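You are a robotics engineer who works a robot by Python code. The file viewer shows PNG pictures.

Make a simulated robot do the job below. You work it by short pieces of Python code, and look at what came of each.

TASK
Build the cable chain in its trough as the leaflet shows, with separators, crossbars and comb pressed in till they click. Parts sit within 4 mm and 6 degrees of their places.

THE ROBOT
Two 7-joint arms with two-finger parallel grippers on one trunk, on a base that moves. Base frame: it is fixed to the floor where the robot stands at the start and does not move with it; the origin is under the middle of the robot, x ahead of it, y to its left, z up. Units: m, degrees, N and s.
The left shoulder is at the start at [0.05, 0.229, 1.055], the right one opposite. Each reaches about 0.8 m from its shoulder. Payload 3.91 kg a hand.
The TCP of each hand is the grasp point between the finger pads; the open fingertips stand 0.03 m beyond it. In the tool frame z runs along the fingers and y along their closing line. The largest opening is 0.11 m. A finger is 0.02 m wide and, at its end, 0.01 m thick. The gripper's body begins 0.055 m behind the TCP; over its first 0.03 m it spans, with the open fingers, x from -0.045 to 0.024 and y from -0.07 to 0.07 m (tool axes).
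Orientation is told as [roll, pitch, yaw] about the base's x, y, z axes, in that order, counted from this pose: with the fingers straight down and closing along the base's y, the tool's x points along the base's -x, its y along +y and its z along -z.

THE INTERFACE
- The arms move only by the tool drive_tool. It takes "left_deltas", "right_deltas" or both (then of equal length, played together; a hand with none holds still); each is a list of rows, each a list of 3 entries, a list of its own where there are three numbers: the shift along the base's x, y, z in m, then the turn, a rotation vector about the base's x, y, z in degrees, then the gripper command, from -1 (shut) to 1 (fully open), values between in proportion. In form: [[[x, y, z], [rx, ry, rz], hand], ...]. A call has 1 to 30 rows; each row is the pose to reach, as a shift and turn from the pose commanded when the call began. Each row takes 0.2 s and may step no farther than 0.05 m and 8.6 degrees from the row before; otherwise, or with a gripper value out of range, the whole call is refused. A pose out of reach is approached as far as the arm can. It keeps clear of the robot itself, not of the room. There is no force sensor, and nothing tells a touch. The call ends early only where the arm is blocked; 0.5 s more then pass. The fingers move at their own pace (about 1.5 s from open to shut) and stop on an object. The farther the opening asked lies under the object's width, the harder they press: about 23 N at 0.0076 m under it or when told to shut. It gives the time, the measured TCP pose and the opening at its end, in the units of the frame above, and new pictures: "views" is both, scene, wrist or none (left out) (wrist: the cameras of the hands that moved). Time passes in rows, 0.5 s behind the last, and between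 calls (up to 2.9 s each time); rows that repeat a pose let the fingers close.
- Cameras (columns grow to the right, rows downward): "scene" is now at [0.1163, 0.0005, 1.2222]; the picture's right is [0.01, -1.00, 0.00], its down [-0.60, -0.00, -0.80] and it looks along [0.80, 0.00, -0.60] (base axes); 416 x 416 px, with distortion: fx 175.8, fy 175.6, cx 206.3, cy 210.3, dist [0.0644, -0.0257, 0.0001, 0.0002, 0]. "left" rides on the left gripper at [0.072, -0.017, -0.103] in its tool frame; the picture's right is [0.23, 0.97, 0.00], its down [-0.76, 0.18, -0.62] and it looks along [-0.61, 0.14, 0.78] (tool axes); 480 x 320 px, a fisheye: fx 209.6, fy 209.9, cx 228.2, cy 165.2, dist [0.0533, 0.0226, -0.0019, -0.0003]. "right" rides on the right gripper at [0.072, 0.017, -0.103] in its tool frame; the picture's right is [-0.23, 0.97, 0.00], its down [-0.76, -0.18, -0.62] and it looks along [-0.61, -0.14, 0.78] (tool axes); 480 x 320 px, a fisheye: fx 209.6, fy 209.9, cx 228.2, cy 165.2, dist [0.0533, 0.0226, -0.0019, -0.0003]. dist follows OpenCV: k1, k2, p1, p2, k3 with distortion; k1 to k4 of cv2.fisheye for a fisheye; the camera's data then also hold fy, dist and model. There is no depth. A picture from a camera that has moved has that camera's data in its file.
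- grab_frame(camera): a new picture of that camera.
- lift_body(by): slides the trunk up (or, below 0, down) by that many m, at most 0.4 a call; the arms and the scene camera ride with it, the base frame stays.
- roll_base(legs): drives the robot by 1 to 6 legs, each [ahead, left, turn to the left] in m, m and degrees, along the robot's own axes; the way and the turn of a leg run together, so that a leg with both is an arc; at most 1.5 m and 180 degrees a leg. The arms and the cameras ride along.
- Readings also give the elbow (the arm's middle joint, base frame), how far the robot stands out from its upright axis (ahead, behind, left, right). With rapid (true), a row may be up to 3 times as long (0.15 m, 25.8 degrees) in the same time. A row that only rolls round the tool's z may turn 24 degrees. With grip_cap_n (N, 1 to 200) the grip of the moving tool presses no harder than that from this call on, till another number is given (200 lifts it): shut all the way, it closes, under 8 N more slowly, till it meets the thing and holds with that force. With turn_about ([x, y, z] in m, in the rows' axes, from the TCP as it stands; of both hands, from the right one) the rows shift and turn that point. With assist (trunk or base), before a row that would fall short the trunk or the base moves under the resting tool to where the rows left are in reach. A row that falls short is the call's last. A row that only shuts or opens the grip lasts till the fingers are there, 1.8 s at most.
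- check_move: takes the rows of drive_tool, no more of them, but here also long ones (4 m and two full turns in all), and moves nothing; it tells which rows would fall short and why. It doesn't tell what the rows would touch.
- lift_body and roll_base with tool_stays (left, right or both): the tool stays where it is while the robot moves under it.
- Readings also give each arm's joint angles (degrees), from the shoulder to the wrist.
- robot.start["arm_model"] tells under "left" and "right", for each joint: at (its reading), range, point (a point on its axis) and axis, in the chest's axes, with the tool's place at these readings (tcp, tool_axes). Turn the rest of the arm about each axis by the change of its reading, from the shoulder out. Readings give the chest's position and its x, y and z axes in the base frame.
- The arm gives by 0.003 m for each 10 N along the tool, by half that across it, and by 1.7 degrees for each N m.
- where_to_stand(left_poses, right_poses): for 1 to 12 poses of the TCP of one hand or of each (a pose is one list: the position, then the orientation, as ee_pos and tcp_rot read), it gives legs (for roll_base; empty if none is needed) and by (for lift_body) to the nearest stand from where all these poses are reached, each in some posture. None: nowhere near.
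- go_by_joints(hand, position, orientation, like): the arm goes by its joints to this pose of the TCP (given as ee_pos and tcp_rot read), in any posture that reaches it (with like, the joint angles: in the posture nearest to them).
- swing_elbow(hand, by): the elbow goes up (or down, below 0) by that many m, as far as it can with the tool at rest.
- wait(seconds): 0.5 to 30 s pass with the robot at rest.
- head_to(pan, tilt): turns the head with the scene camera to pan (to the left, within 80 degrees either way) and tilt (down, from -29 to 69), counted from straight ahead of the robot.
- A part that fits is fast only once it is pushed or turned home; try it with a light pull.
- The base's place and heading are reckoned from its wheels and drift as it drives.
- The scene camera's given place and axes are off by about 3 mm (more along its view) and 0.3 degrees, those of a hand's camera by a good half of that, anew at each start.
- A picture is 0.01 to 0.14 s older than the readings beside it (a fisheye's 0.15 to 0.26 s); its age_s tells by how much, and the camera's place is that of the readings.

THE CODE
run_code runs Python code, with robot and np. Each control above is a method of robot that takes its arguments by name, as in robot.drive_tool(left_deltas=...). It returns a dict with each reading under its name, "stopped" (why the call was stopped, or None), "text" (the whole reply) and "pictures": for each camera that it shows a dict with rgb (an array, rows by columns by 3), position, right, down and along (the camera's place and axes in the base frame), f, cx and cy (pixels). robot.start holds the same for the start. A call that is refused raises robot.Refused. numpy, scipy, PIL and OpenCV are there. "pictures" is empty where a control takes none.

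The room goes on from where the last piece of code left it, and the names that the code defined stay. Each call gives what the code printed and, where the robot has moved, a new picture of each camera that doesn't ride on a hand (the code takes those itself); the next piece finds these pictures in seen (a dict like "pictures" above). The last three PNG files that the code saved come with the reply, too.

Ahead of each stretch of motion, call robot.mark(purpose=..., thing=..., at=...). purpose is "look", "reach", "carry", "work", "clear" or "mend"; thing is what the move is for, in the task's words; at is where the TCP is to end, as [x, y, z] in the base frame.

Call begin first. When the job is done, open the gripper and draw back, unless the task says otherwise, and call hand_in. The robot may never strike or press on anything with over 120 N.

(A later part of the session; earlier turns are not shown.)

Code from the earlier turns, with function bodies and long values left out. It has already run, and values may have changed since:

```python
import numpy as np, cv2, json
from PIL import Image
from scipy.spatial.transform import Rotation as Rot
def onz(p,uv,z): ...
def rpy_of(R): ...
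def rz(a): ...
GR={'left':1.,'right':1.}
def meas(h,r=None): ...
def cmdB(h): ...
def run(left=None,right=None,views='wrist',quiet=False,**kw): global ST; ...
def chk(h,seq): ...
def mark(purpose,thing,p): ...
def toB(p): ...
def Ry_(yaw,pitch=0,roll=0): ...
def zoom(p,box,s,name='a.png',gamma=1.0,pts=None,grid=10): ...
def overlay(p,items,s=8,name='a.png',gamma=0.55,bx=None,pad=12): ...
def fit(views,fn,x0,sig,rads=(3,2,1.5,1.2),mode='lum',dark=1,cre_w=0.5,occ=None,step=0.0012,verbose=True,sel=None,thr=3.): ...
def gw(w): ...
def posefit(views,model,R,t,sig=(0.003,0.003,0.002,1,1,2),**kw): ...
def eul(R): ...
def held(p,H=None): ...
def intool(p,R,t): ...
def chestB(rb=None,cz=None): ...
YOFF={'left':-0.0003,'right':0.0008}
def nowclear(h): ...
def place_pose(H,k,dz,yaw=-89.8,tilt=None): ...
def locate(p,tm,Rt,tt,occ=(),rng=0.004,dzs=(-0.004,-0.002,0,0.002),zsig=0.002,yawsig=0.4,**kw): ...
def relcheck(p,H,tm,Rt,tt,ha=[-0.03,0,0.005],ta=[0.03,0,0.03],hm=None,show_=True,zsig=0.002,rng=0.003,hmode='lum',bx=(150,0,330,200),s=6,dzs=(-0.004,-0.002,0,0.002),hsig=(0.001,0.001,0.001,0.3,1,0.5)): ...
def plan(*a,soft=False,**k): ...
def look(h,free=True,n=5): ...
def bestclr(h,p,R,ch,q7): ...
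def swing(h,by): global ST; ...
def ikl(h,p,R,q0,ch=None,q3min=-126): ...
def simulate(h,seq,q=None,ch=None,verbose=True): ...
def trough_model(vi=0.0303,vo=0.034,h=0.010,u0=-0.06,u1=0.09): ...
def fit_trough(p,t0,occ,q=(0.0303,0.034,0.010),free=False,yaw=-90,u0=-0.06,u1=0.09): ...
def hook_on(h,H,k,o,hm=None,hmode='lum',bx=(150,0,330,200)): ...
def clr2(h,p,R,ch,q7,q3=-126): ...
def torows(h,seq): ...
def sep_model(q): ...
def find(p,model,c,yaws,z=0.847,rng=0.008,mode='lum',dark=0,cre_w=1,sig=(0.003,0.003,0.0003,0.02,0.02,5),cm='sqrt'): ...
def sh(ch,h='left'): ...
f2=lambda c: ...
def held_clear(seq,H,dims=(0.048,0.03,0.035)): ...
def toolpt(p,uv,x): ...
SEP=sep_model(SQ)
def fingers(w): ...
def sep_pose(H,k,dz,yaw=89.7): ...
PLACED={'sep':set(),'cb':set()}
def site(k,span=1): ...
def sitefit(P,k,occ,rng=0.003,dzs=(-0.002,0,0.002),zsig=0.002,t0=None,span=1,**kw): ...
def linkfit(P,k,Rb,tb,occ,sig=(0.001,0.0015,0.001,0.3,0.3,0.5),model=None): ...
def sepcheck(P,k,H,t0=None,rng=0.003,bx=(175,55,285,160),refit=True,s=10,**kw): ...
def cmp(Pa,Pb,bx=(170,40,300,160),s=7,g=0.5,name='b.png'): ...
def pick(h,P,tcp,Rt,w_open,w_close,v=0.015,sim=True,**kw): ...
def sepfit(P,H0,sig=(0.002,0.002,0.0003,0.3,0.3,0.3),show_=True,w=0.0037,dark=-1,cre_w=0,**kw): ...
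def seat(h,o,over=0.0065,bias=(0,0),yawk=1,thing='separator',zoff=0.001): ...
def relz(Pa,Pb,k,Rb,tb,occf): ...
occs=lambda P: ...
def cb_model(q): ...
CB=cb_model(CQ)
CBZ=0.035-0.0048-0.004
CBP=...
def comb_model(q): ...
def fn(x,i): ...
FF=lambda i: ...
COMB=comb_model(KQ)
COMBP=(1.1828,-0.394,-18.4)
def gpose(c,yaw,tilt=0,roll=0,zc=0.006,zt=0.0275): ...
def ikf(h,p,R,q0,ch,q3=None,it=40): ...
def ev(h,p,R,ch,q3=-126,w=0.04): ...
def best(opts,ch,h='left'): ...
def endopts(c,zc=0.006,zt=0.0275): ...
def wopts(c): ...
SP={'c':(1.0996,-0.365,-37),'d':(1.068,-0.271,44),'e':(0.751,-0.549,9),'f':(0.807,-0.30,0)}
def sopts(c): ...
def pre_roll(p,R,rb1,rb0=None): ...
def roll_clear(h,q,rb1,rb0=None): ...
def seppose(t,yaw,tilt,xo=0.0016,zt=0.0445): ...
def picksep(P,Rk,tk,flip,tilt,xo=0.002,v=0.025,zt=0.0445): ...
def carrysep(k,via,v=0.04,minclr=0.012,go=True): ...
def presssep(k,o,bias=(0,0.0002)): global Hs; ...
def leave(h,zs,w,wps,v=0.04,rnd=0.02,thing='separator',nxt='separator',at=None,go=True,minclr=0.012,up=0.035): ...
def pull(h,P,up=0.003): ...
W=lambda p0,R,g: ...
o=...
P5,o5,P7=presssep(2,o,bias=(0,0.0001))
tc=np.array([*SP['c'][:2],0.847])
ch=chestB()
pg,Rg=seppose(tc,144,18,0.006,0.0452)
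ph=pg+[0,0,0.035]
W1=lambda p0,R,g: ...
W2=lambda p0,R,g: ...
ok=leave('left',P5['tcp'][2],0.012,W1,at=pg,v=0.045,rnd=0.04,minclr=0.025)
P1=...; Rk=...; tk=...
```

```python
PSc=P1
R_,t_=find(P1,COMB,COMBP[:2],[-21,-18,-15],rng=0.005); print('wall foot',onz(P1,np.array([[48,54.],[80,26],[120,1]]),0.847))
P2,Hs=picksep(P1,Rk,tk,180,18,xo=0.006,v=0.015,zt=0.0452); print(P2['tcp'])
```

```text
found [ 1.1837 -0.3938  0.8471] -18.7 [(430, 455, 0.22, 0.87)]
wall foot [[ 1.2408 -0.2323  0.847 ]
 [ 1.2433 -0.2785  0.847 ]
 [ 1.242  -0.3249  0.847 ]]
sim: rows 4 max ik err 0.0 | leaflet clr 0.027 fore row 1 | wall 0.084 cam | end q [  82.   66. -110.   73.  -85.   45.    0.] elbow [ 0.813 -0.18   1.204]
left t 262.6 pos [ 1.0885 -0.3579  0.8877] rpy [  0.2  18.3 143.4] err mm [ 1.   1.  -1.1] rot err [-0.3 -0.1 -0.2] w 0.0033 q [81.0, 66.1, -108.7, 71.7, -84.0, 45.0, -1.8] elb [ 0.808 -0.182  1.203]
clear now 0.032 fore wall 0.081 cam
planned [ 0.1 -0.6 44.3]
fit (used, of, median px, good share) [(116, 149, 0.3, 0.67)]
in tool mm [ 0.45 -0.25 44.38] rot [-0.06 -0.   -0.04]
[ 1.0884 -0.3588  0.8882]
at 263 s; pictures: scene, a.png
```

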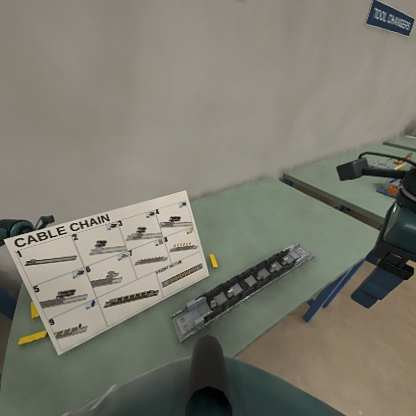

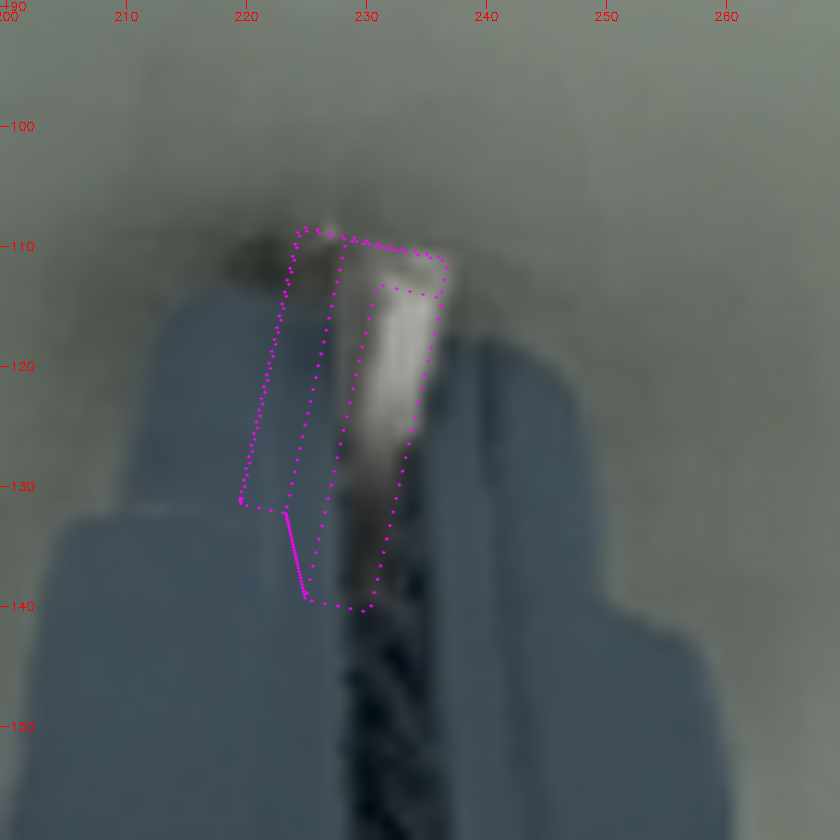

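```python
Hs=(Hs[0],np.array([0.0003,-0.0003,0.0439])); CHo=np.array([0.6966,-0.7260,0.8512])
p,R=cmdB('left')
def carrysep(k,via,v=0.04,minclr=0.012,go=True,rnd=0.015):
    tp,Rp=sep_pose(Hs,k,0.0085)
    seq=plan('left',via(tp,Rp)+[(np.r_[tp[:2],tp[2]+0.035],Rp),(tp,Rp)],v=v,rnd=rnd)
    o_=simulate('left',seq); hc=held_clear(seq,Hs,(0.01,0.005,0.026)); print([int(a[3][0]*1000) for a in o_],'held',hc); print([s[0].round(3).tolist() for s in seq[-4:]])
    r=chk('left',seq)
    if go and min(a[3][0] for a in o_)>minclr and hc>0.015 and 'every row is in reach' in r['text']:
        mark('carry','separator',tp-[0,0,0.008]); run(left=seq,views='none'); P=look('left')
        return P,sepcheck(P,k,Hs)
    return seq,o_
P3,o=carrysep(3,lambda tp,Rp:[(p+[-0.004,0.004,0.15],R),(np.array([1.03,-0.37,1.185]),Ry_(135,18)),(np.array([0.92,-0.45,1.215]),Ry_(120,18)),(np.array([0.82,-0.58,1.16]),Ry_(105,18)),(np.r_[tp[:2]+[0.012,0.03],0.975],Rp)],v=0.045,minclr=0.025,rnd=0.025)
```

```text
sim: rows 24 max ik err 0.0 | leaflet clr 0.028 fore row 0 | wall 0.084 cam | end q [  82.    1. -108.   86. -107.   56.   32.] elbow [ 0.81  -0.513  1.182]
[27, 38, 58, 52, 50, 61, 89, 79, 62, 61, 63, 61, 70, 85, 94, 95, 96, 98, 98, 88, 80, 76, 72, 70] held 0.048
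[[0.716, -0.787, 0.987], [0.702, -0.817, 0.957], [0.696, -0.832, 0.919], [0.696, -0.832, 0.904]]
every row is in reach
left t 268.3 pos [ 0.6952 -0.8322  0.9044] rpy [ 0.2 18.2 89.7] err mm [-1.2 -0.   0.3] rot err [-0.2  0.2 -0.1] w 0.0031 q [81.6, 2.0, -107.9, 86.5, -107.5, 55.5, 31.5] elb [ 0.806 -0.508  1.183]
in tool mm [ 0.67 -0.38 44.02] rot [-0.04 -0.   -0.04]
[(59, 62, 0.18, 0.85)]
site [ 0.6968 -0.8464  0.8522] [  0.01   0.01 -90.72] [(1332, 1700, 0.32, 0.65)]
fit (used, of, median px, good share) [(1062, 1166, 0.23, 0.79)]
link [ 0.6966 -0.8462  0.8501] [  0.35  -0.01 -90.42] 
sep [ 0.6962 -0.8467  0.8628] [ 0.1  0.2 89.7] tcp [ 0.6959 -0.8323  0.9044] sep-pocket mm [-0.36 -0.46  9.99]
at 269 s; pictures: scene, a.png
```

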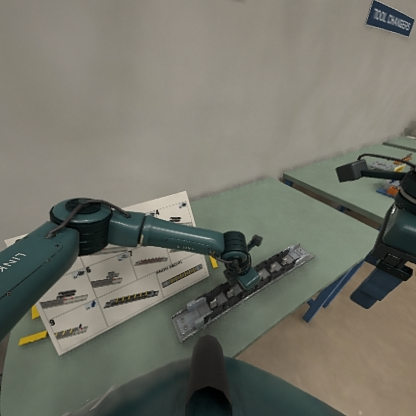

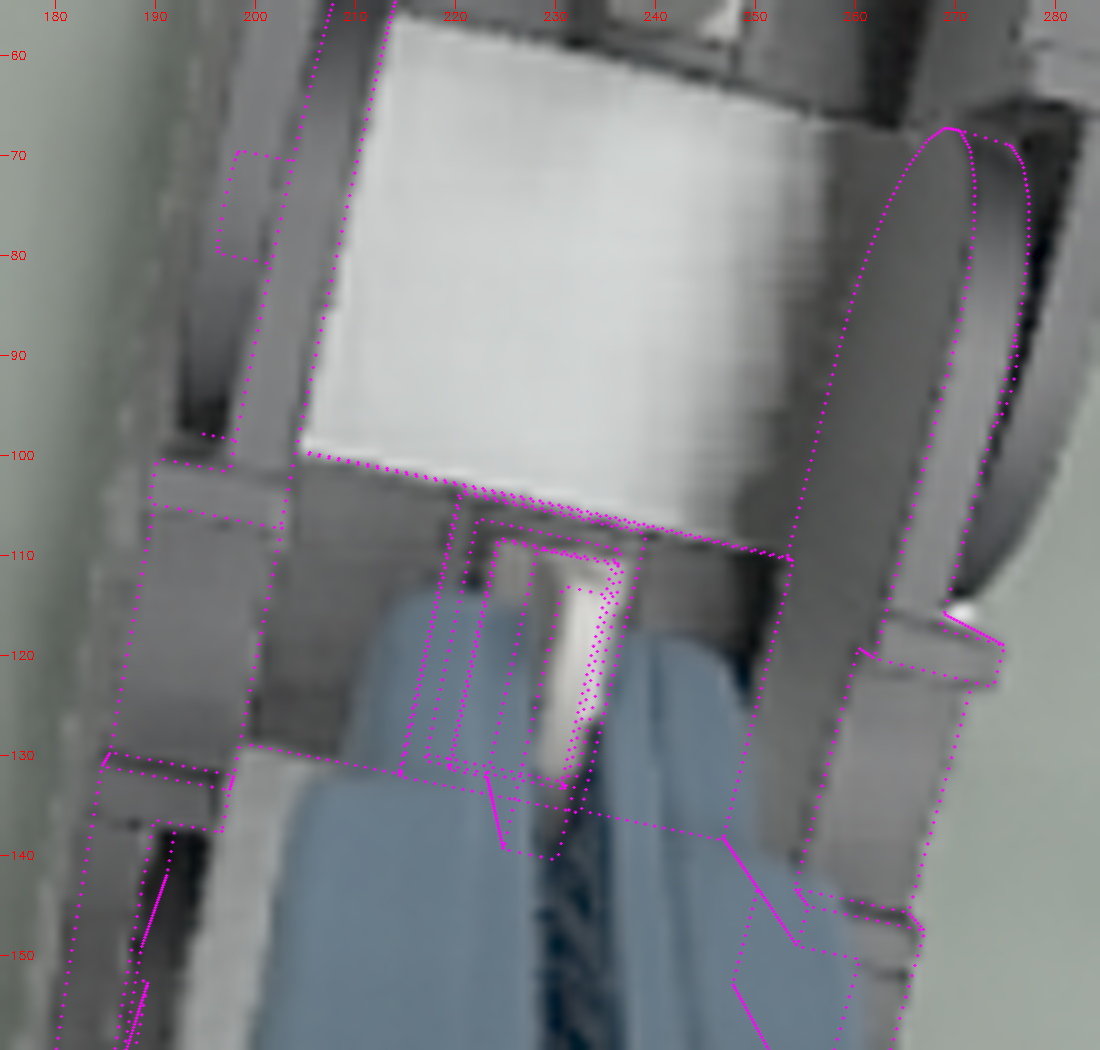

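```python
_pull=pull
def pull(h,P,up=0.0036): return _pull(h,P,up)
P5,o5,P7=presssep(3,o,bias=(0,0))
```

```text
left t 270.2 pos [ 0.6974 -0.8306  0.8967] rpy [ 0.  18.6 89.7] err mm [0.8 1.2 8. ] rot err [-0.6  0.   0.1] w 0.0031 q [80.7, 2.1, -108.3, 85.9, -108.5, 54.7, 31.5] elb [ 0.808 -0.511  1.176]
site [ 0.6976 -0.8462  0.8513] [  0.01   0.   -90.69] [(1380, 1773, 0.31, 0.63)]
fit (used, of, median px, good share) [(1124, 1237, 0.29, 0.72)]
link [ 0.6976 -0.8461  0.8505] [  0.33   0.04 -90.36] 
sep [ 0.6978 -0.846   0.8547] [-0.   0.7 89.6] tcp [ 0.6975 -0.8313  0.8962] sep-pocket mm [0.26 0.15 1.48]
force about 25 N; went down 8.3
left t 271.9 pos [ 0.6973 -0.83    0.8995] rpy [ 0.  18.1 89.3] err mm [ 0.7  1.7 -0.3] rot err [-0.1  0.  -0.3] w 0.0031 q [81.4, 1.8, -108.8, 85.9, -107.4, 54.6, 31.0] elb [ 0.807 -0.514  1.183]
tool rose 3.2 | moved against the tool (mm): [(3, array([ 0.,  0., -0.])), (2, array([-0.4, -0.8,  1.5])), (4, array([ 0.5,  0.2, -0.5]))]
at 272 s; pictures: scene, a.png, b.png
```

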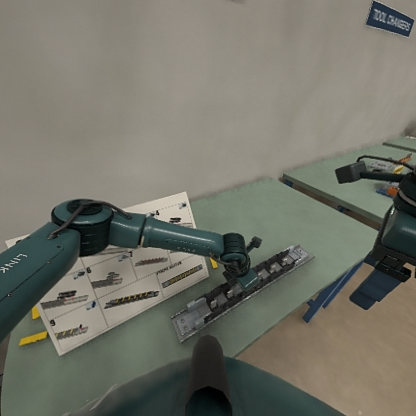

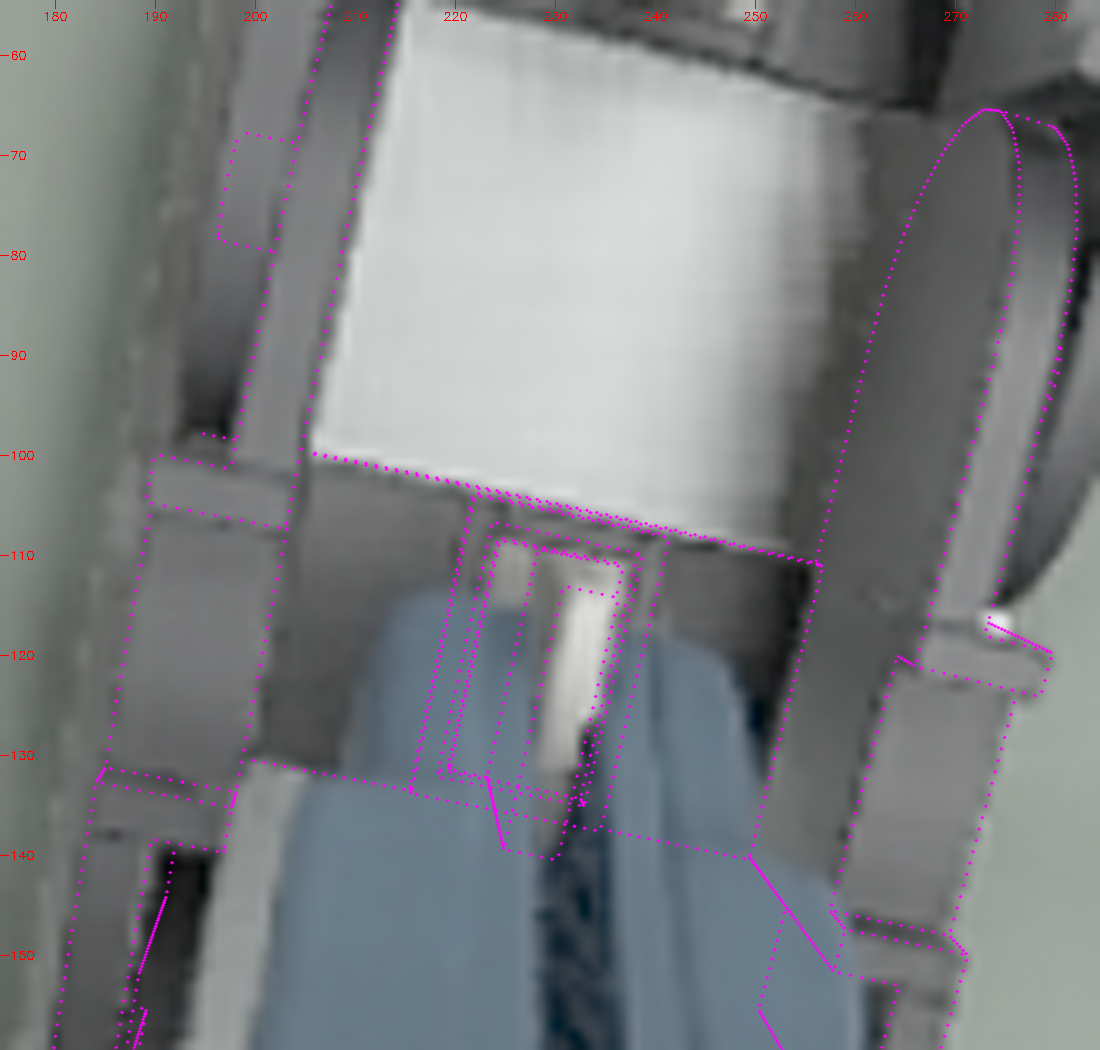

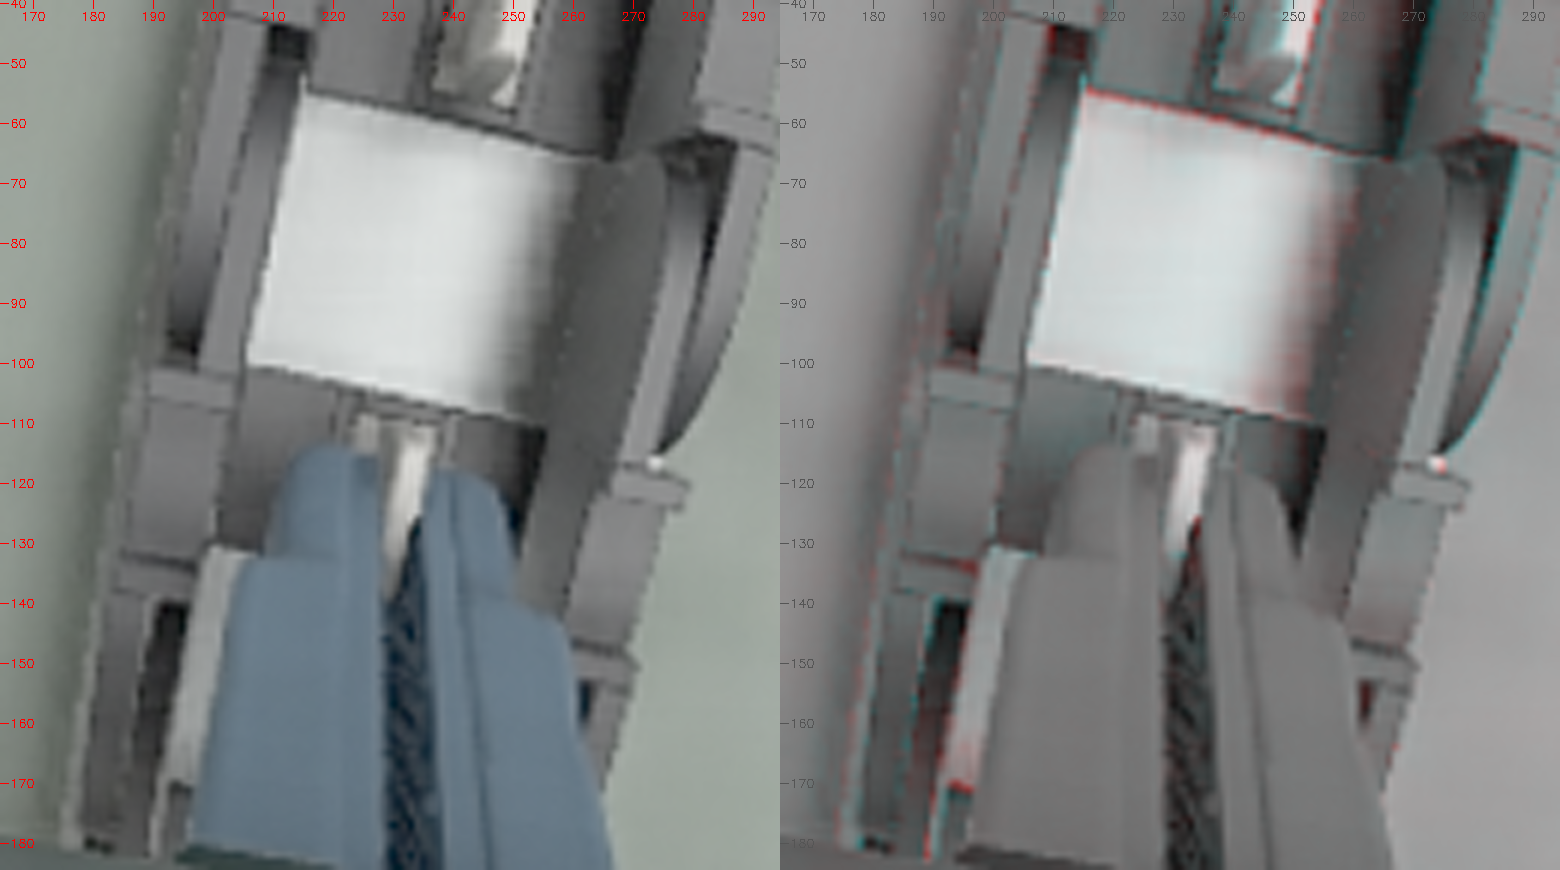

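```python
PLACED['sep'].add(3)
CBP['e']=(0.864,-0.289,-10.5); CBP['d']=(0.949,-0.283,-81.7)
def barpose(t,yaw,tilt,off=0.004,ztip=0.0043):
    """cross grip; the fingertips' middle is ztip over the ribs' bottom and off toward the hand's leaning side"""
    R=Ry_(yaw,tilt); xh=Ry_(yaw)[:,0]*(-np.sign(tilt) if tilt else 0)
    return np.array(t)+xh*off+[0,0,ztip]-R@np.array([0.001,YOFF['left']*0.5,0.0305]),R
ch=chestB()
for k in'ed':
    for y in(90,270):
        for tl in(-16,-12,-8,0,8,12,16):
            r=ev('left',*barpose([*CBP[k][:2],0.847],CBP[k][2]+y,tl),ch,-120,w=0.03)
            if r and r[0]>0.008: print(k,round(CBP[k][2]+y),tl,r)
for k in(1,2,3):
    for y,tl in((180,-12),(0,12),(0,-12)):
        print(k,y,tl,ev('left',*barpose(CHo+[0,-0.06*(k-1),CBZ],y,tl),ch,-110,w=0.03))
```

```text
e 260 -16 (0.036, 'body', [85, 98, -120, 109, -84, 49, 113], 0.313)
e 260 -12 (0.028, 'body', [86, 97, -120, 111, -90, 51, 120], 0.315)
e 260 -8 (0.021, 'body', [86, 96, -120, 113, -96, 54, 126], 0.317)
d 8 12 (0.011, 'cam', [88, 75, -120, 83, -77, 67, -139], 0.194)
d 8 16 (0.017, 'cam', [87, 73, -120, 78, -72, 70, -142], 0.179)
d 188 -16 (0.029, 'finger', [87, 73, -120, 78, -72, 70, 37], 0.148)
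d 188 -12 (0.029, 'finger', [88, 75, -120, 83, -77, 67, 41], 0.157)
d 188 -8 (0.029, 'finger', [88, 78, -120, 88, -82, 64, 45], 0.166)
d 188 0 (0.012, 'wrist', [89, 82, -120, 97, -94, 59, 54], 0.19)
1 180 -12 (0.028, 'cam', [85, 11, -110, 93, -83, 65, 108], 0.336)
1 0 12 (0.059, 'elbow', [85, 12, -110, 93, -83, 65, -71], 0.335)
1 0 -12 (0.07, 'elbow', [83, 3, -110, 102, -109, 79, -46], 0.355)
2 180 -12 (0.028, 'cam', [85, 1, -110, 77, -77, 66, 103], 0.362)
2 0 12 (0.072, 'body', [85, 1, -110, 77, -77, 66, -77], 0.362)
2 0 -12 (0.094, 'finger', [84, -5, -110, 86, -104, 77, -52], 0.384)
3 180 -12 (0.053, 'cam', [83, -10, -110, 57, -72, 69, 94], 0.404)
3 0 12 (0.08, 'body', [83, -10, -110, 57, -72, 69, -85], 0.403)
3 0 -12 (0.107, 'finger', [83, -15, -110, 68, -100, 76, -61], 0.423)
at 272 s; pictures: none, as the robot has not moved
```

```python
pg,Rg=barpose([*CBP['d'][:2],0.847],188.3,-12); ph=pg+[0,0,0.03]; print(pg)
W=lambda p0,R,g:[(p0+[0.005,0.04,0.075],R,g),(np.array([0.755,-0.55,1.0]),Ry_(115,8),gw(0.02)),(np.array([0.785,-0.34,1.02]),Ry_(145,0),gw(0.026)),(np.array([0.85,-0.245,1.0]),Ry_(170,-8),gw(0.03)),(ph+[-0.015,0.012,0.04],Rg,gw(0.03)),(ph,Rg,gw(0.03))]
leave('left',P5['tcp'][2],0.012,W,at=pg,v=0.045,go=False,rnd=0.025)
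```

```text
[ 0.9583 -0.2819  0.8813]
sim: rows 21 max ik err 0.0 | leaflet clr 0.012 cam row 14 | wall 0.157 cam | end q [  92.   79. -119.   87.  -79.   72.   43.] elbow [ 0.772 -0.127  1.229]
[73, 76, 77, 77, 79, 80, 74, 68, 63, 60, 58, 55, 44, 22, 12, 39, 38, 22, 17, 34, 36] q2 [1, 5, 11, 17, 24, 31, 39, 47, 56, 67, 77, 89, 98, 103, 105, 106, 103, 96, 87, 80, 78]
every row is in reach
at 272 s; pictures: scene
```

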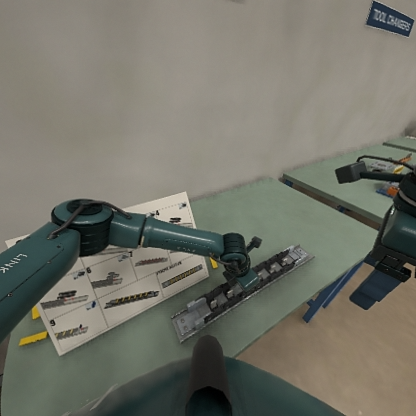

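```python
W=lambda p0,R,g:[(p0+[0.005,0.04,0.075],R,g),(np.array([0.75,-0.55,1.02]),Ry_(125,8),gw(0.02)),(np.array([0.775,-0.34,1.04]),Ry_(160,0),gw(0.026)),(np.array([0.85,-0.235,1.01]),Ry_(180,-6),gw(0.03)),(ph+[-0.008,0.022,0.04],Rg,gw(0.03)),(ph,Rg,gw(0.03))]
ok=leave('left',P5['tcp'][2],0.012,W,at=pg,v=0.045,rnd=0.025,minclr=0.024,nxt='crossbar')
def barfit(P,R,t,sig=(0.002,0.002,0.0003,0.02,0.02,2),occ=(),w=None,verbose=True,mode='lum',dark=0,cre_w=1):
    oc=[(fingers(w or P['w']+0.0006),P['R'],P['tcp'])]+list(occ)
    R,t=posefit(P,CB,R,t,sig=sig,rads=(2.5,1.5),dark=1,cre_w=0,step=0.0006,mode='yel',occ=lambda i:oc,verbose=False); ty=t; Ry=R
    R,t=posefit(P,CB,R,t,sig=np.minimum(sig,(0.001,0.001,0.001,1,1,0.7)),rads=(1.2,1),dark=dark,cre_w=cre_w,step=0.0006,mode=mode,thr=2,occ=lambda i:oc,verbose=False)
    if verbose: print('bar',t,eul(R).round(1),fit.q,'| by colour alone',ty,eul(Ry).round(1))
    return R,t
if ok:
    P1=look('left'); Rk,tk=find(P1,CB,CBP['d'][:2],[-85,-82,-79],rng=0.006,mode='yel',cre_w=0); Rk,tk=barfit(P1,Rk,tk)
    overlay(P1,[(CB,Rk,tk)],s=8,bx=(170,50,290,160),gamma=0.7,name='a.png')
```

```text
sim: rows 21 max ik err 7.5 | leaflet clr 0.029 body row 18 | wall 0.157 cam | end q [  98.   78. -126.   87.  -77.   71.   42.] elbow [ 0.775 -0.129  1.236]
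[73, 76, 78, 79, 82, 87, 85, 82, 79, 78, 72, 59, 53, 42, 40, 57, 45, 31, 29, 38, 36] q2 [1, 4, 11, 17, 23, 30, 37, 45, 54, 64, 72, 85, 98, 107, 110, 112, 107, 97, 87, 79, 77]
left hand would fall short: row 11, 12, 13 (row 11: joint 4 at its end (1 is at the shoulder); short by 0.012 m and 2.0 degrees; another posture of the arm reaches the last pose; with assist the robot looks for a place from which the rows are in reach)
at 272 s; pictures: scene
```

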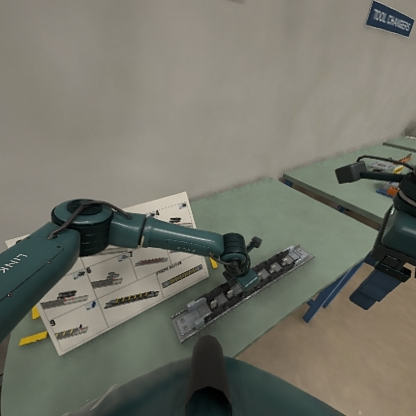

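```python
W=lambda p0,R,g:[(p0+[0.005,0.04,0.075],R,g),(np.array([0.765,-0.56,1.03]),Ry_(125,4),gw(0.02)),(np.array([0.80,-0.36,1.075]),Ry_(158,-4),gw(0.026)),(np.array([0.865,-0.245,1.04]),Ry_(180,-8),gw(0.03)),(ph+[-0.008,0.022,0.045],Rg,gw(0.03)),(ph,Rg,gw(0.03))]
ok=leave('left',P5['tcp'][2],0.012,W,at=pg,v=0.045,rnd=0.025,minclr=0.024,nxt='crossbar')
if ok:
    P1=look('left'); Rk,tk=find(P1,CB,CBP['d'][:2],[-85,-82,-79],rng=0.006,mode='yel',cre_w=0); Rk,tk=barfit(P1,Rk,tk)
    overlay(P1,[(CB,Rk,tk)],s=8,bx=(170,50,290,160),gamma=0.7,name='a.png')
```

```text
sim: rows 21 max ik err 0.0 | leaflet clr 0.026 body row 17 | wall 0.157 cam | end q [  93.   78. -119.   87.  -79.   72.   43.] elbow [ 0.773 -0.127  1.23 ]
[73, 76, 78, 81, 85, 84, 79, 74, 72, 71, 62, 56, 52, 35, 37, 47, 35, 25, 28, 38, 36] q2 [1, 4, 10, 16, 23, 29, 36, 44, 52, 62, 71, 81, 90, 97, 101, 103, 100, 94, 86, 80, 78]
every row is in reach
left t 277.6 pos [ 0.9587 -0.2807  0.9111] rpy [   0.1  -12.1 -171.9] err mm [ 0.4  1.3 -0.2] rot err [-0.1  0.1 -0.2] w 0.03 q [95.5, 77.9, -122.9, 85.3, -77.4, 71.5, 41.2] elb [ 0.771 -0.128  1.233]
clear now 0.043 wrist wall 0.153 cam
found [ 0.9479 -0.2839  0.8469] -81.0 [(197, 198, 0.07, 0.99)]
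bar [ 0.9485 -0.2838  0.8467] [ -0.  -0. -81.] [(391, 399, 0.19, 0.92)] | by colour alone [ 0.9478 -0.2839  0.8468] [ -0.  -0. -81.]
at 278 s; pictures: scene, a.png
```

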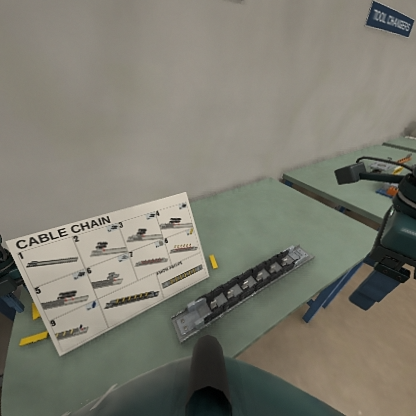

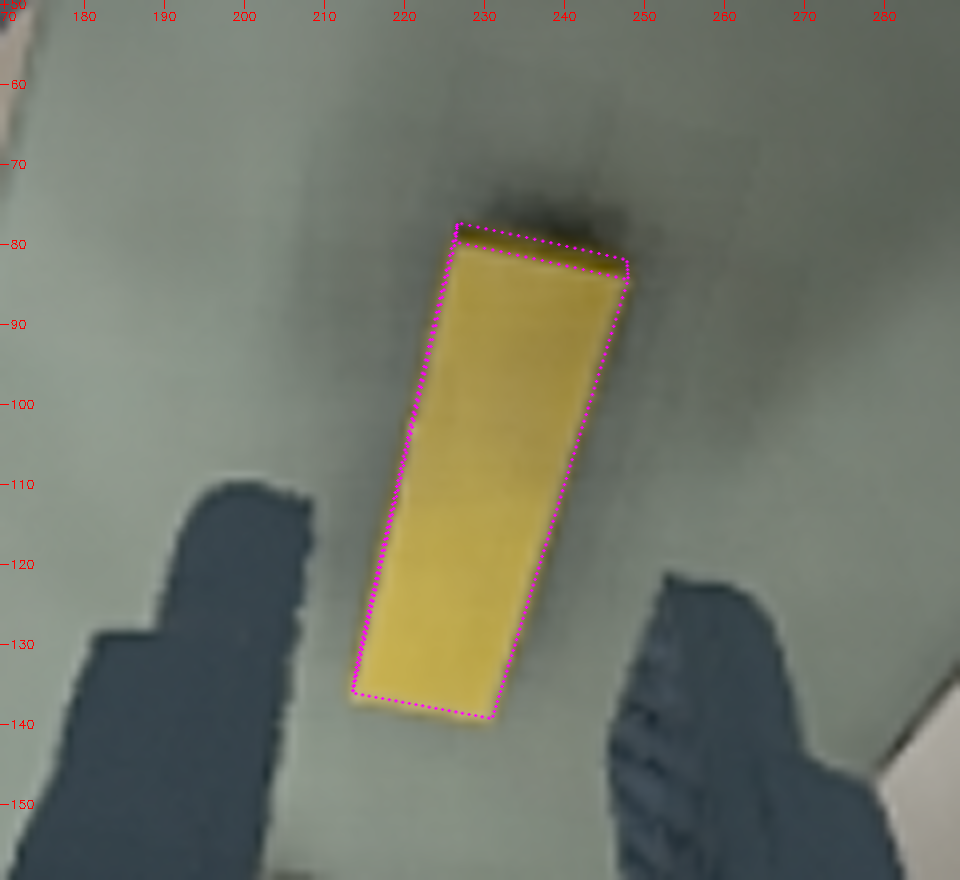

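```python
def heldbar(P,H0,sig=(0.0015,0.001,0.0007,0.5,0.5,0.5),w=0.0165,occ=(),show_=False):
    R,t=barfit(P,*held(P,H0),sig=sig,w=w,occ=occ); H=intool(P,R,t)
    print('in tool mm',(H[1]*1000).round(2),'rot',Rot.from_matrix(H[0]@H0[0].T).as_rotvec(degrees=True).round(2))
    if show_: overlay(P,[(CB,R,t)],s=9,bx=(180,60,290,170),gamma=0.7)
    return H
def pickbar(P,Rk,tk,flip,tilt,ztip=0.0050,off=0.004):
    pg,Rg=barpose(tk,eul(Rk)[2]+flip,tilt,off,ztip); mark('reach','crossbar',pg)
    pick('left',P,pg,Rg,0.028,0.0,v=0.012); nowclear('left')
    P2=look('left',free=False); H0=(Rg.T@Rk,(tk-pg)@Rg); print('planned',(H0[1]*1000).round(1),'tcp z',pg[2].round(4),'is',P2['tcp'][2].round(4))
    H0=(H0[0],(tk+[0,0,pg[2]-P2['tcp'][2]]-pg)@Rg)
    H=heldbar(P2,H0,show_=True); return P2,(H0[0],H[1])
tk=np.array([0.9482,-0.2838,0.847])
P2,Hb=pickbar(P1,Rk,tk,270,-12)
```

```text
sim: rows 4 max ik err 0.0 | leaflet clr 0.029 finger row 3 | wall 0.157 cam | end q [  92.   76. -124.   84.  -76.   66.   42.] elbow [ 0.783 -0.138  1.228]
left t 279.9 pos [ 0.9561 -0.2825  0.8822] rpy [   0.1  -11.9 -171.1] err mm [-1.2  0.1  0.3] rot err [-0.1 -0.1 -0.1] w 0.0153 q [90.9, 75.6, -123.5, 83.0, -76.0, 66.3, 40.8] elb [ 0.778 -0.142  1.226]
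clear now 0.039 finger wall 0.155 cam
planned [-1.9 -0.3 36.2] tcp z 0.882 is 0.8819
bar [ 0.9478 -0.2845  0.8476] [ -1.   -0.1 -81.6] [(219, 222, 0.2, 0.89)] | by colour alone [ 0.9478 -0.2845  0.8475] [ -0.6  -0.1 -81.4]
in tool mm [-1.84 -0.01 35.41] rot [ 0.08 -1.15  0.47]
at 280 s; pictures: scene, a.png
```

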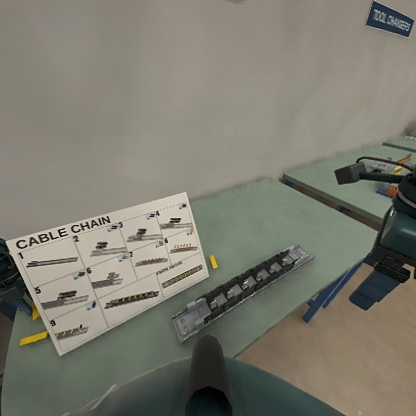

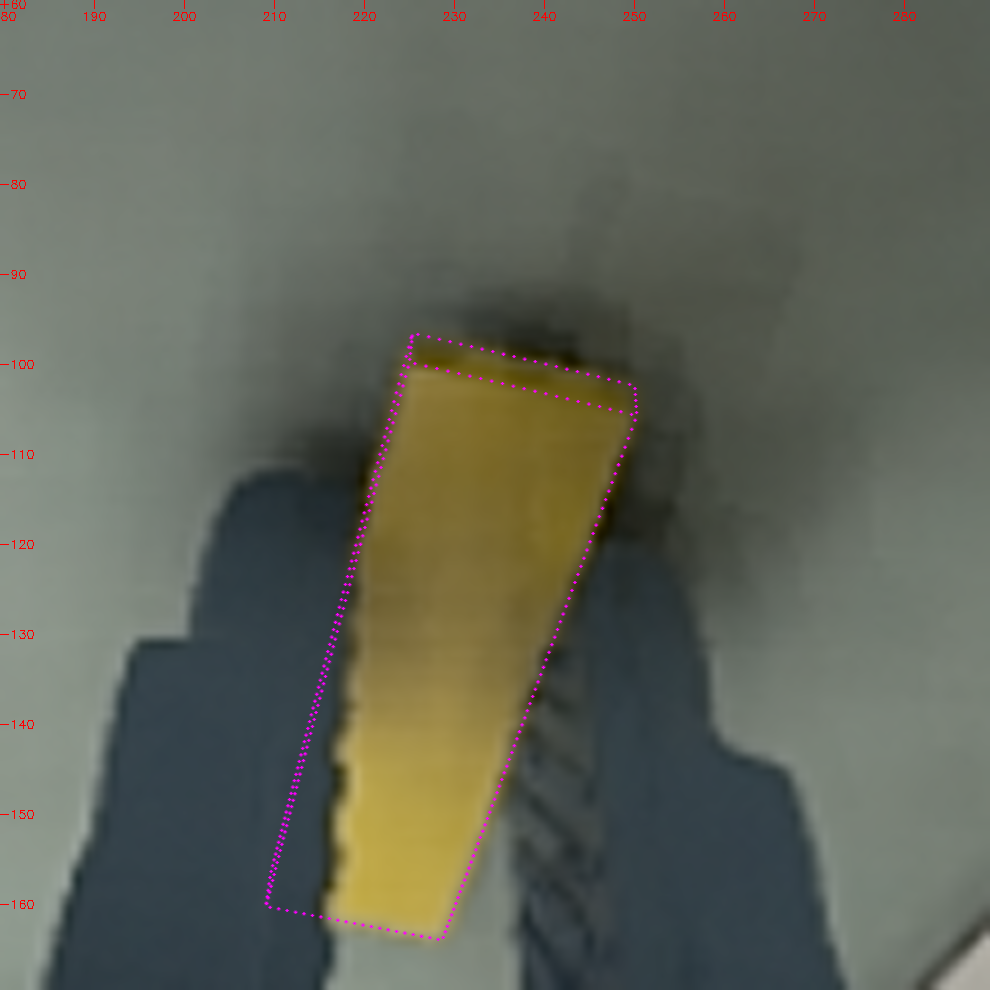

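```python
Hb=(Hb[0],np.array([-0.0018,-0.0001,0.0358])); CHo=np.array([0.6975,-0.7260,0.8508])
def bar_pose(H,k,dz,toolyaw,yaw=-90.4):
    c=[rz(yaw+a)@H[0].T for a in(0,180)]; Rt=min(c,key=lambda R:abs((rpy_of(R)[2]-toolyaw+180)%360-180))
    return CHo+[-0.0003*(k-1),-0.060*(k-1),CBZ+dz]-Rt@H[1],Rt
def barcheck(P,k,H,t0=None,rng=0.003,refit=True,bx=(165,50,305,180),s=8,w=0.0165,hsig=(0.001,0.0007,0.0004,0.3,0.7,0.3),**kw):
    if refit: H=heldbar(P,H,sig=hsig,w=w)
    Rh,th=held(P,H); occ=[(fingers(w),P['R'],P['tcp']),(CB,Rh,th)]
    Rb,tb=sitefit(P,k,occ,rng,t0=t0,**kw); print('site',tb,eul(Rb).round(2),fit.q)
    Rb,tb=linkfit(P,k,Rb,tb,occ,sig=(0.001,0.0015,0.001,0.2,0.2,0.5),model=site(k,0)); d=th+Rh@[0,0,0.004]-tb-Rb@[0,0,CBZ+0.004]
    print('link',tb,eul(Rb).round(2),'\nbar',th,eul(Rh).round(1),'tcp',P['tcp'],'bar-seat mm',(d*1000).round(2))
    overlay(P,[(site(k,0),Rb,tb),(CB,Rh,th)],s=s,bx=bx,gamma=0.6)
    return Rh,th,Rb,tb,d
def carrybar(k,toolyaw,via,v=0.045,minclr=0.02,go=True,rnd=0.02,w=0.0165,dz=0.0095):
    tp,Rp=bar_pose(Hb,k,dz,toolyaw); print(tp,rpy_of(Rp))
    seq=plan('left',via(tp,Rp)+[(np.r_[tp[:2],tp[2]+0.025],Rp),(tp,Rp)],v=v,rnd=rnd)
    o_=simulate('left',seq); hc=held_clear(seq,Hb,(0.009,0.03,0.008)); print([int(a[3][0]*1000) for a in o_],'held',hc); print([s[0].round(3).tolist() for s in seq[-4:]])
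    r=chk('left',seq)
    if go and min(a[3][0] for a in o_)>minclr and hc>0.015 and 'every row is in reach' in r['text']:
        mark('carry','crossbar',tp-[0,0,dz]); run(left=seq,views='none'); P=look('left')
        return P,barcheck(P,k,Hb,w=w)
    return seq,o_
p,R=cmdB('left')
P3,o=carrybar(3,180,lambda tp,Rp:[(p+[0,0.003,0.03],R),(p+[-0.008,0.03,0.08],R),(np.array([0.865,-0.24,1.04]),Ry_(186,-10)),(np.array([0.795,-0.36,1.08]),Ry_(183,-8)),(np.array([0.755,-0.58,1.03]),Ry_(180,-10)),(np.r_[tp[:2]+[0.004,0.03],0.96],Rp)],minclr=0.022)
```

```text
[ 0.7061 -0.8462  0.9211] [ -0.0006 -11.9983 179.6001]
sim: rows 22 max ik err 0.0 | leaflet clr 0.033 body row 2 | wall 0.158 cam | end q [  81.  -10. -104.   59.  -79.   73.   96.] elbow [ 0.774 -0.558  1.185]
[41, 39, 32, 33, 44, 47, 55, 43, 49, 46, 44, 44, 45, 46, 46, 46, 46, 46, 47, 52, 60, 56] held 0.042
[[0.718, -0.777, 0.972], [0.71, -0.817, 0.959], [0.706, -0.846, 0.935], [0.706, -0.846, 0.921]]
every row is in reach
left t 285.2 pos [ 0.7055 -0.8472  0.9208] rpy [  0.1 -12.1 179.7] err mm [-0.6 -1.  -0.3] rot err [-0.1  0.1  0.1] w 0.0153 q [82.0, -8.9, -104.8, 59.6, -77.6, 72.7, 96.0] elb [ 0.772 -0.559  1.19 ]
bar [ 0.6965 -0.8473  0.8868] [ -1.6  -0.  -90.9] [(216, 221, 0.19, 0.89)] | by colour alone [ 0.6966 -0.8475  0.8867] [ -1.3  -0.  -90.7]
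in tool mm [-1.94 -0.06 35.59] rot [ 0.08 -1.58  0.37]
site [ 0.6981 -0.8444  0.8518] [  0.05   0.02 -90.6 ] [(1852, 2242, 0.28, 0.7)]
fit (used, of, median px, good share) [(866, 975, 0.23, 0.8)]
link [ 0.6982 -0.8445  0.8517] [  0.27   0.21 -90.75] 
bar [ 0.6965 -0.8473  0.8868] [ -1.6  -0.  -90.9] tcp [ 0.7058 -0.8474  0.9212] bar-seat mm [-1.4  -2.71  8.98]
at 286 s; pictures: scene, a.png
```

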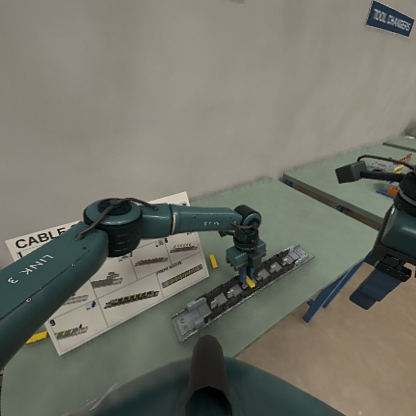

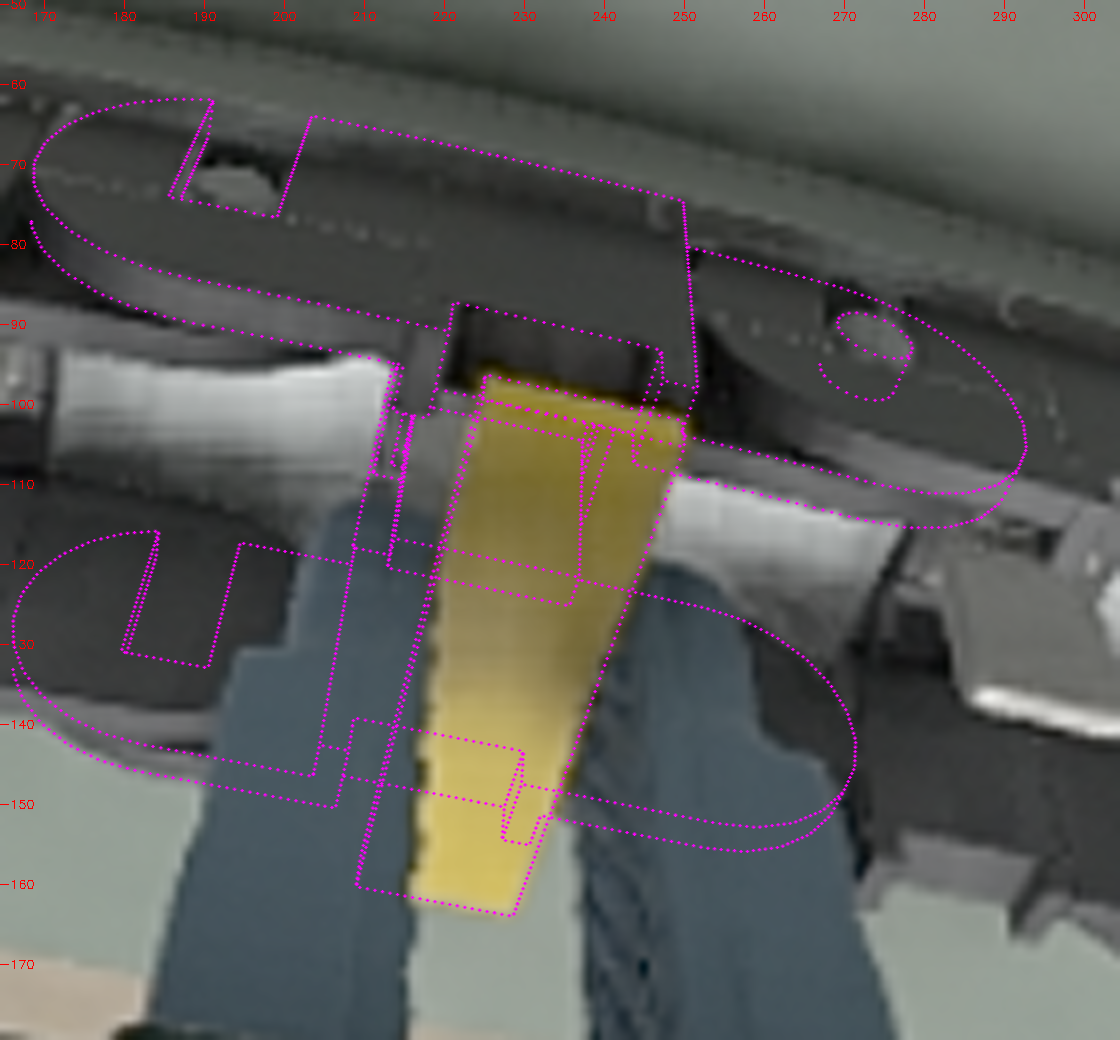

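```python
vs=[P1,P2,P3]
Rt1,tt1=Rk,tk
def fn(x,i):
    m=cb_model([x[0],x[1],x[2],x[3]-x[2],0.0165,0.0034,0.012])
    if i==0: return m,rz(x[6])@Rt1,np.array([x[4],x[5],0.847])
    H=(Hb[0]@rz(x[9]),np.array([x[7],x[8],x[10]])); return (m,*held(vs[i],H))
x0=np.r_[0.0586,0.0165,0.004,0.008,tt1[:2],0,Hb[1][:2],0,0.0360]; sg=np.r_[0.002,0.001,0.001,0.001,0.002,0.002,1,0.002,0.001,1,0.0005]
FF=lambda i:[(fingers([0.0305,0.0165,0.0165][i]),vs[i]['R'],vs[i]['tcp'])]
for mode,cw,dk in(('yel',0,1),('lum',1,0)):
    x=fit(vs,fn,x0,sg,rads=(2,1.5,1.2,1),mode=mode,dark=dk,cre_w=cw,step=0.0005,occ=FF,thr=2); print(mode,(x[:4]*1000).round(2),(fit.sd[:4]*1000).round(2),x[4:].round(4))
a=overlay(P3,[fn(x,2)],s=14,bx=(205,85,260,172),gamma=0.7,name=None); b=zoom(P3,(205,85,260,172),14,None,0.7)
Image.fromarray(np.hstack([a,b])).save('a.png')
```

```text
fit (used, of, median px, good share) [(319, 322, 0.07, 0.97), (184, 185, 0.08, 0.98), (185, 185, 0.14, 0.99)]
yel [58.82 16.29  4.63  8.25] [0.51 0.12 0.54 0.86] [ 0.9479 -0.2838 -0.0772 -0.0017  0.0001 -0.0711  0.0353]
fit (used, of, median px, good share) [(472, 477, 0.14, 0.98), (260, 269, 0.2, 0.89), (257, 269, 0.19, 0.85)]
lum [59.66 16.2   4.04  8.2 ] [0.4  0.12 0.18 0.86] [ 0.9484 -0.2838  0.0239 -0.0017 -0.     -0.0975  0.0353]
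at 286 s; pictures: a.png
```

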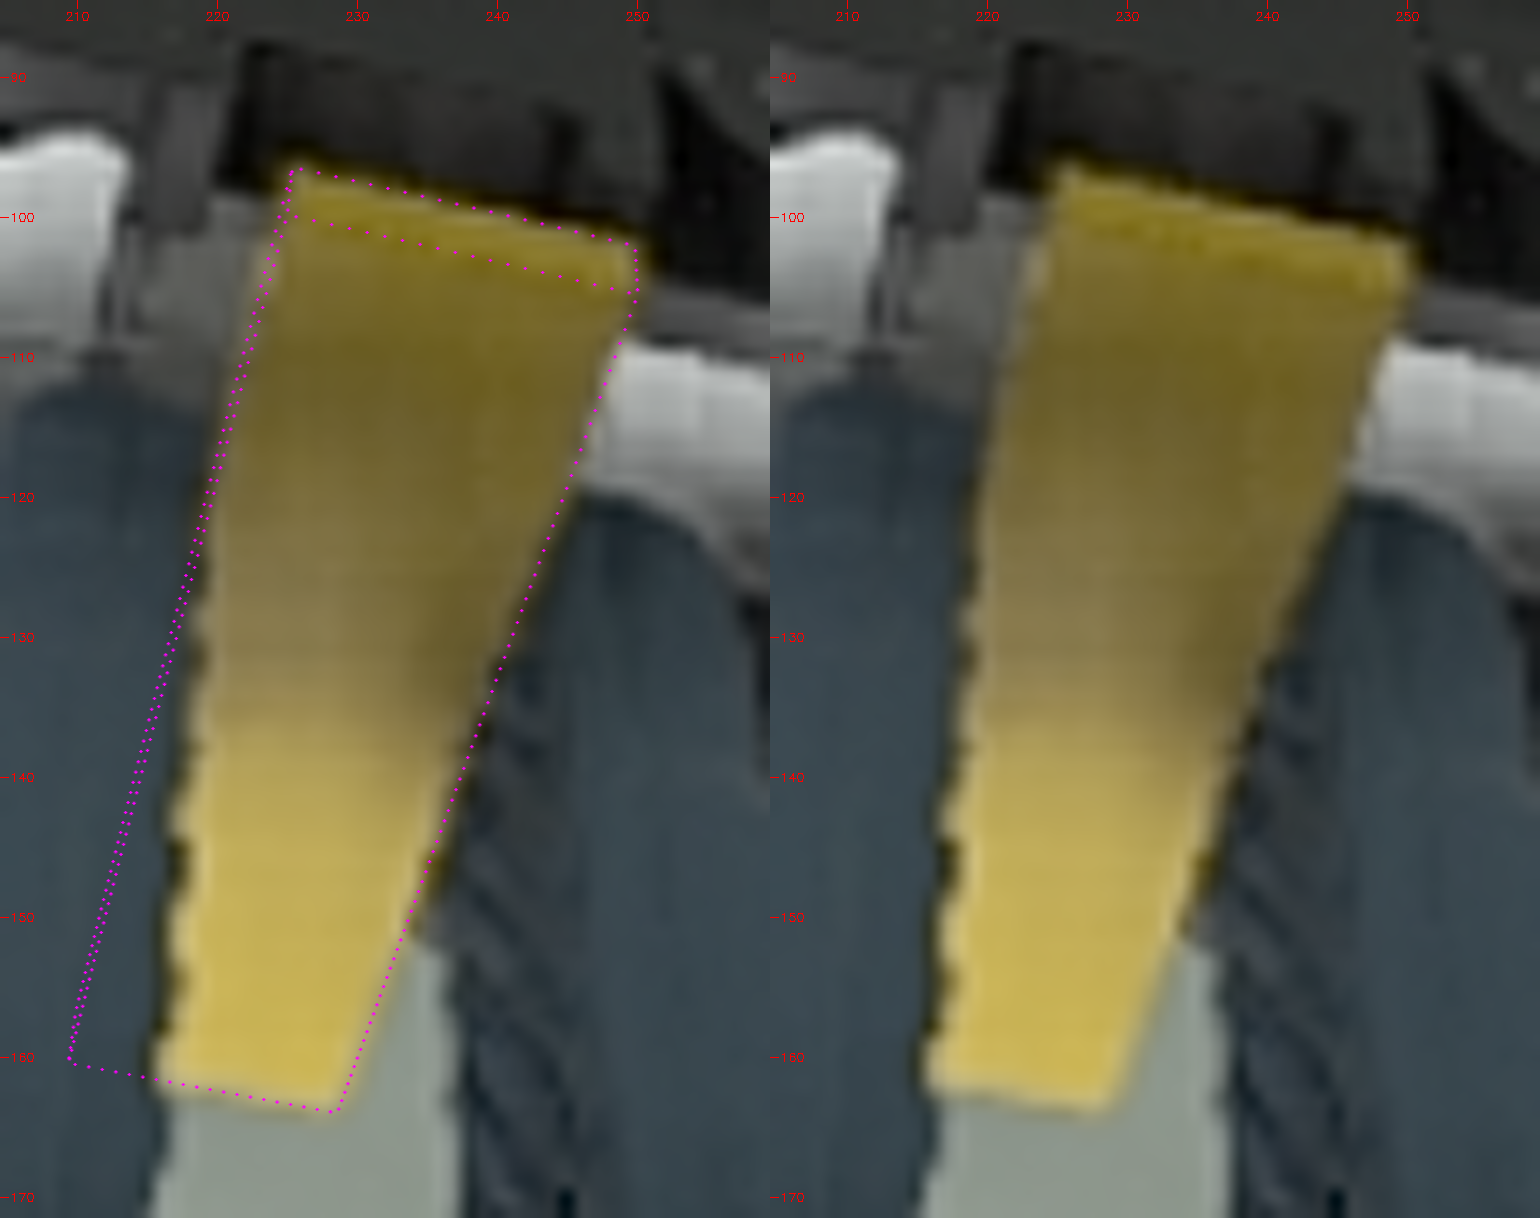

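```python
CQ=[0.0592,0.0162,0.0041,0.0041,0.0165,0.0034,0.012]; CB=cb_model(CQ)
Hb=(Hb[0],np.array([-0.0016,0.0,0.0351]))
o=barcheck(P3,3,Hb,t0=o[3],rng=0.001,hsig=(0.001,0.0007,0.0003,0.2,0.2,0.3))
Hb=(Hb[0],intool(P3,o[0],o[1])[1])
def lower(h,o,over,bias=(0,0),thing='crossbar',eng=0.0048,yawk=1):
    Rh,th,Rb,tb,d=o; p,R=cmdB(h); dy=yawk*((eul(Rb)[2]-eul(Rh)[2]+90)%180-90); R=rz(dy)@R
    sw=(rz(dy)-np.eye(3))@(th-meas(h)[0]); dd=np.array([-d[0]+bias[0]-sw[0],-d[1]+bias[1]-sw[1],0]); gap=d[2]
    mark('work',thing,p+dd-[0,0,gap])
    zs=[max(0,(gap-eng-0.001)*0.4),max(gap-eng-0.001,0),gap-eng+0.0015,gap-0.001]+[gap+a for a in over]
    run(**{h:[(p+dd-[0,0,a],R,GR[h]) for a in zs]},views='none')
    P=look(h,free=False); print('force about',round((P['tcp'][2]-cmdB(h)[0][2])/0.0003),'N'); return P
P5=lower('left',o,[]); print('went down',(P3['tcp'][2]-P5['tcp'][2])*1000)
o5=barcheck(P5,3,Hb,t0=o[3],rng=0.001,hsig=(0.001,0.0007,0.0005,0.2,1,0.3)); zoom(P5,(195,75,275,175),10,'b.png',0.6)
```

```text
bar [ 0.6973 -0.8472  0.8875] [ -0.2   0.  -90.6] [(216, 224, 0.18, 0.86)] | by colour alone [ 0.6972 -0.8474  0.8873] [ -0.1  -0.  -90.5]
in tool mm [-1.34 -0.12 34.82] rot [ 0.03 -0.16  0.08]
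site [ 0.6981 -0.8444  0.8518] [  0.05   0.02 -90.6 ] [(1850, 2242, 0.28, 0.7)]
fit (used, of, median px, good share) [(867, 978, 0.23, 0.79)]
link [ 0.6982 -0.8445  0.8517] [  0.27   0.21 -90.75] 
bar [ 0.6973 -0.8472  0.8875] [ -0.2   0.  -90.6] tcp [ 0.7058 -0.8474  0.9212] bar-seat mm [-0.75 -2.66  9.62]
left t 286.7 pos [ 0.7055 -0.844   0.9164] rpy [  0.1 -11.9 179.1] err mm [-1.3 -0.   3.8] rot err [-0.1 -0.1 -0.3] w 0.0153 q [81.6, -8.4, -105.2, 59.9, -77.9, 72.2, 95.4] elb [ 0.776 -0.556  1.188]
force about 13 N
went down 4.667603127591513
bar [ 0.6984 -0.8449  0.8829] [ -0.2  -0.2 -91. ] [(218, 225, 0.19, 0.9)] | by colour alone [ 0.6985 -0.8451  0.8829] [ -0.   -0.2 -90.9]
in tool mm [-1.34 -0.09 34.68] rot [-0.   -0.44  0.01]
site [ 0.6973 -0.8452  0.8516] [  0.04  -0.   -90.63] [(1806, 2211, 0.31, 0.68)]
fit (used, of, median px, good share) [(848, 970, 0.24, 0.75)]
link [ 0.6974 -0.8454  0.8515] [  0.32   0.06 -90.78] 
bar [ 0.6984 -0.8449  0.8829] [ -0.2  -0.2 -91. ] tcp [ 0.7068 -0.845   0.9166] bar-seat mm [1.17 0.47 5.25]
at 287 s; pictures: scene, a.png, b.png
```

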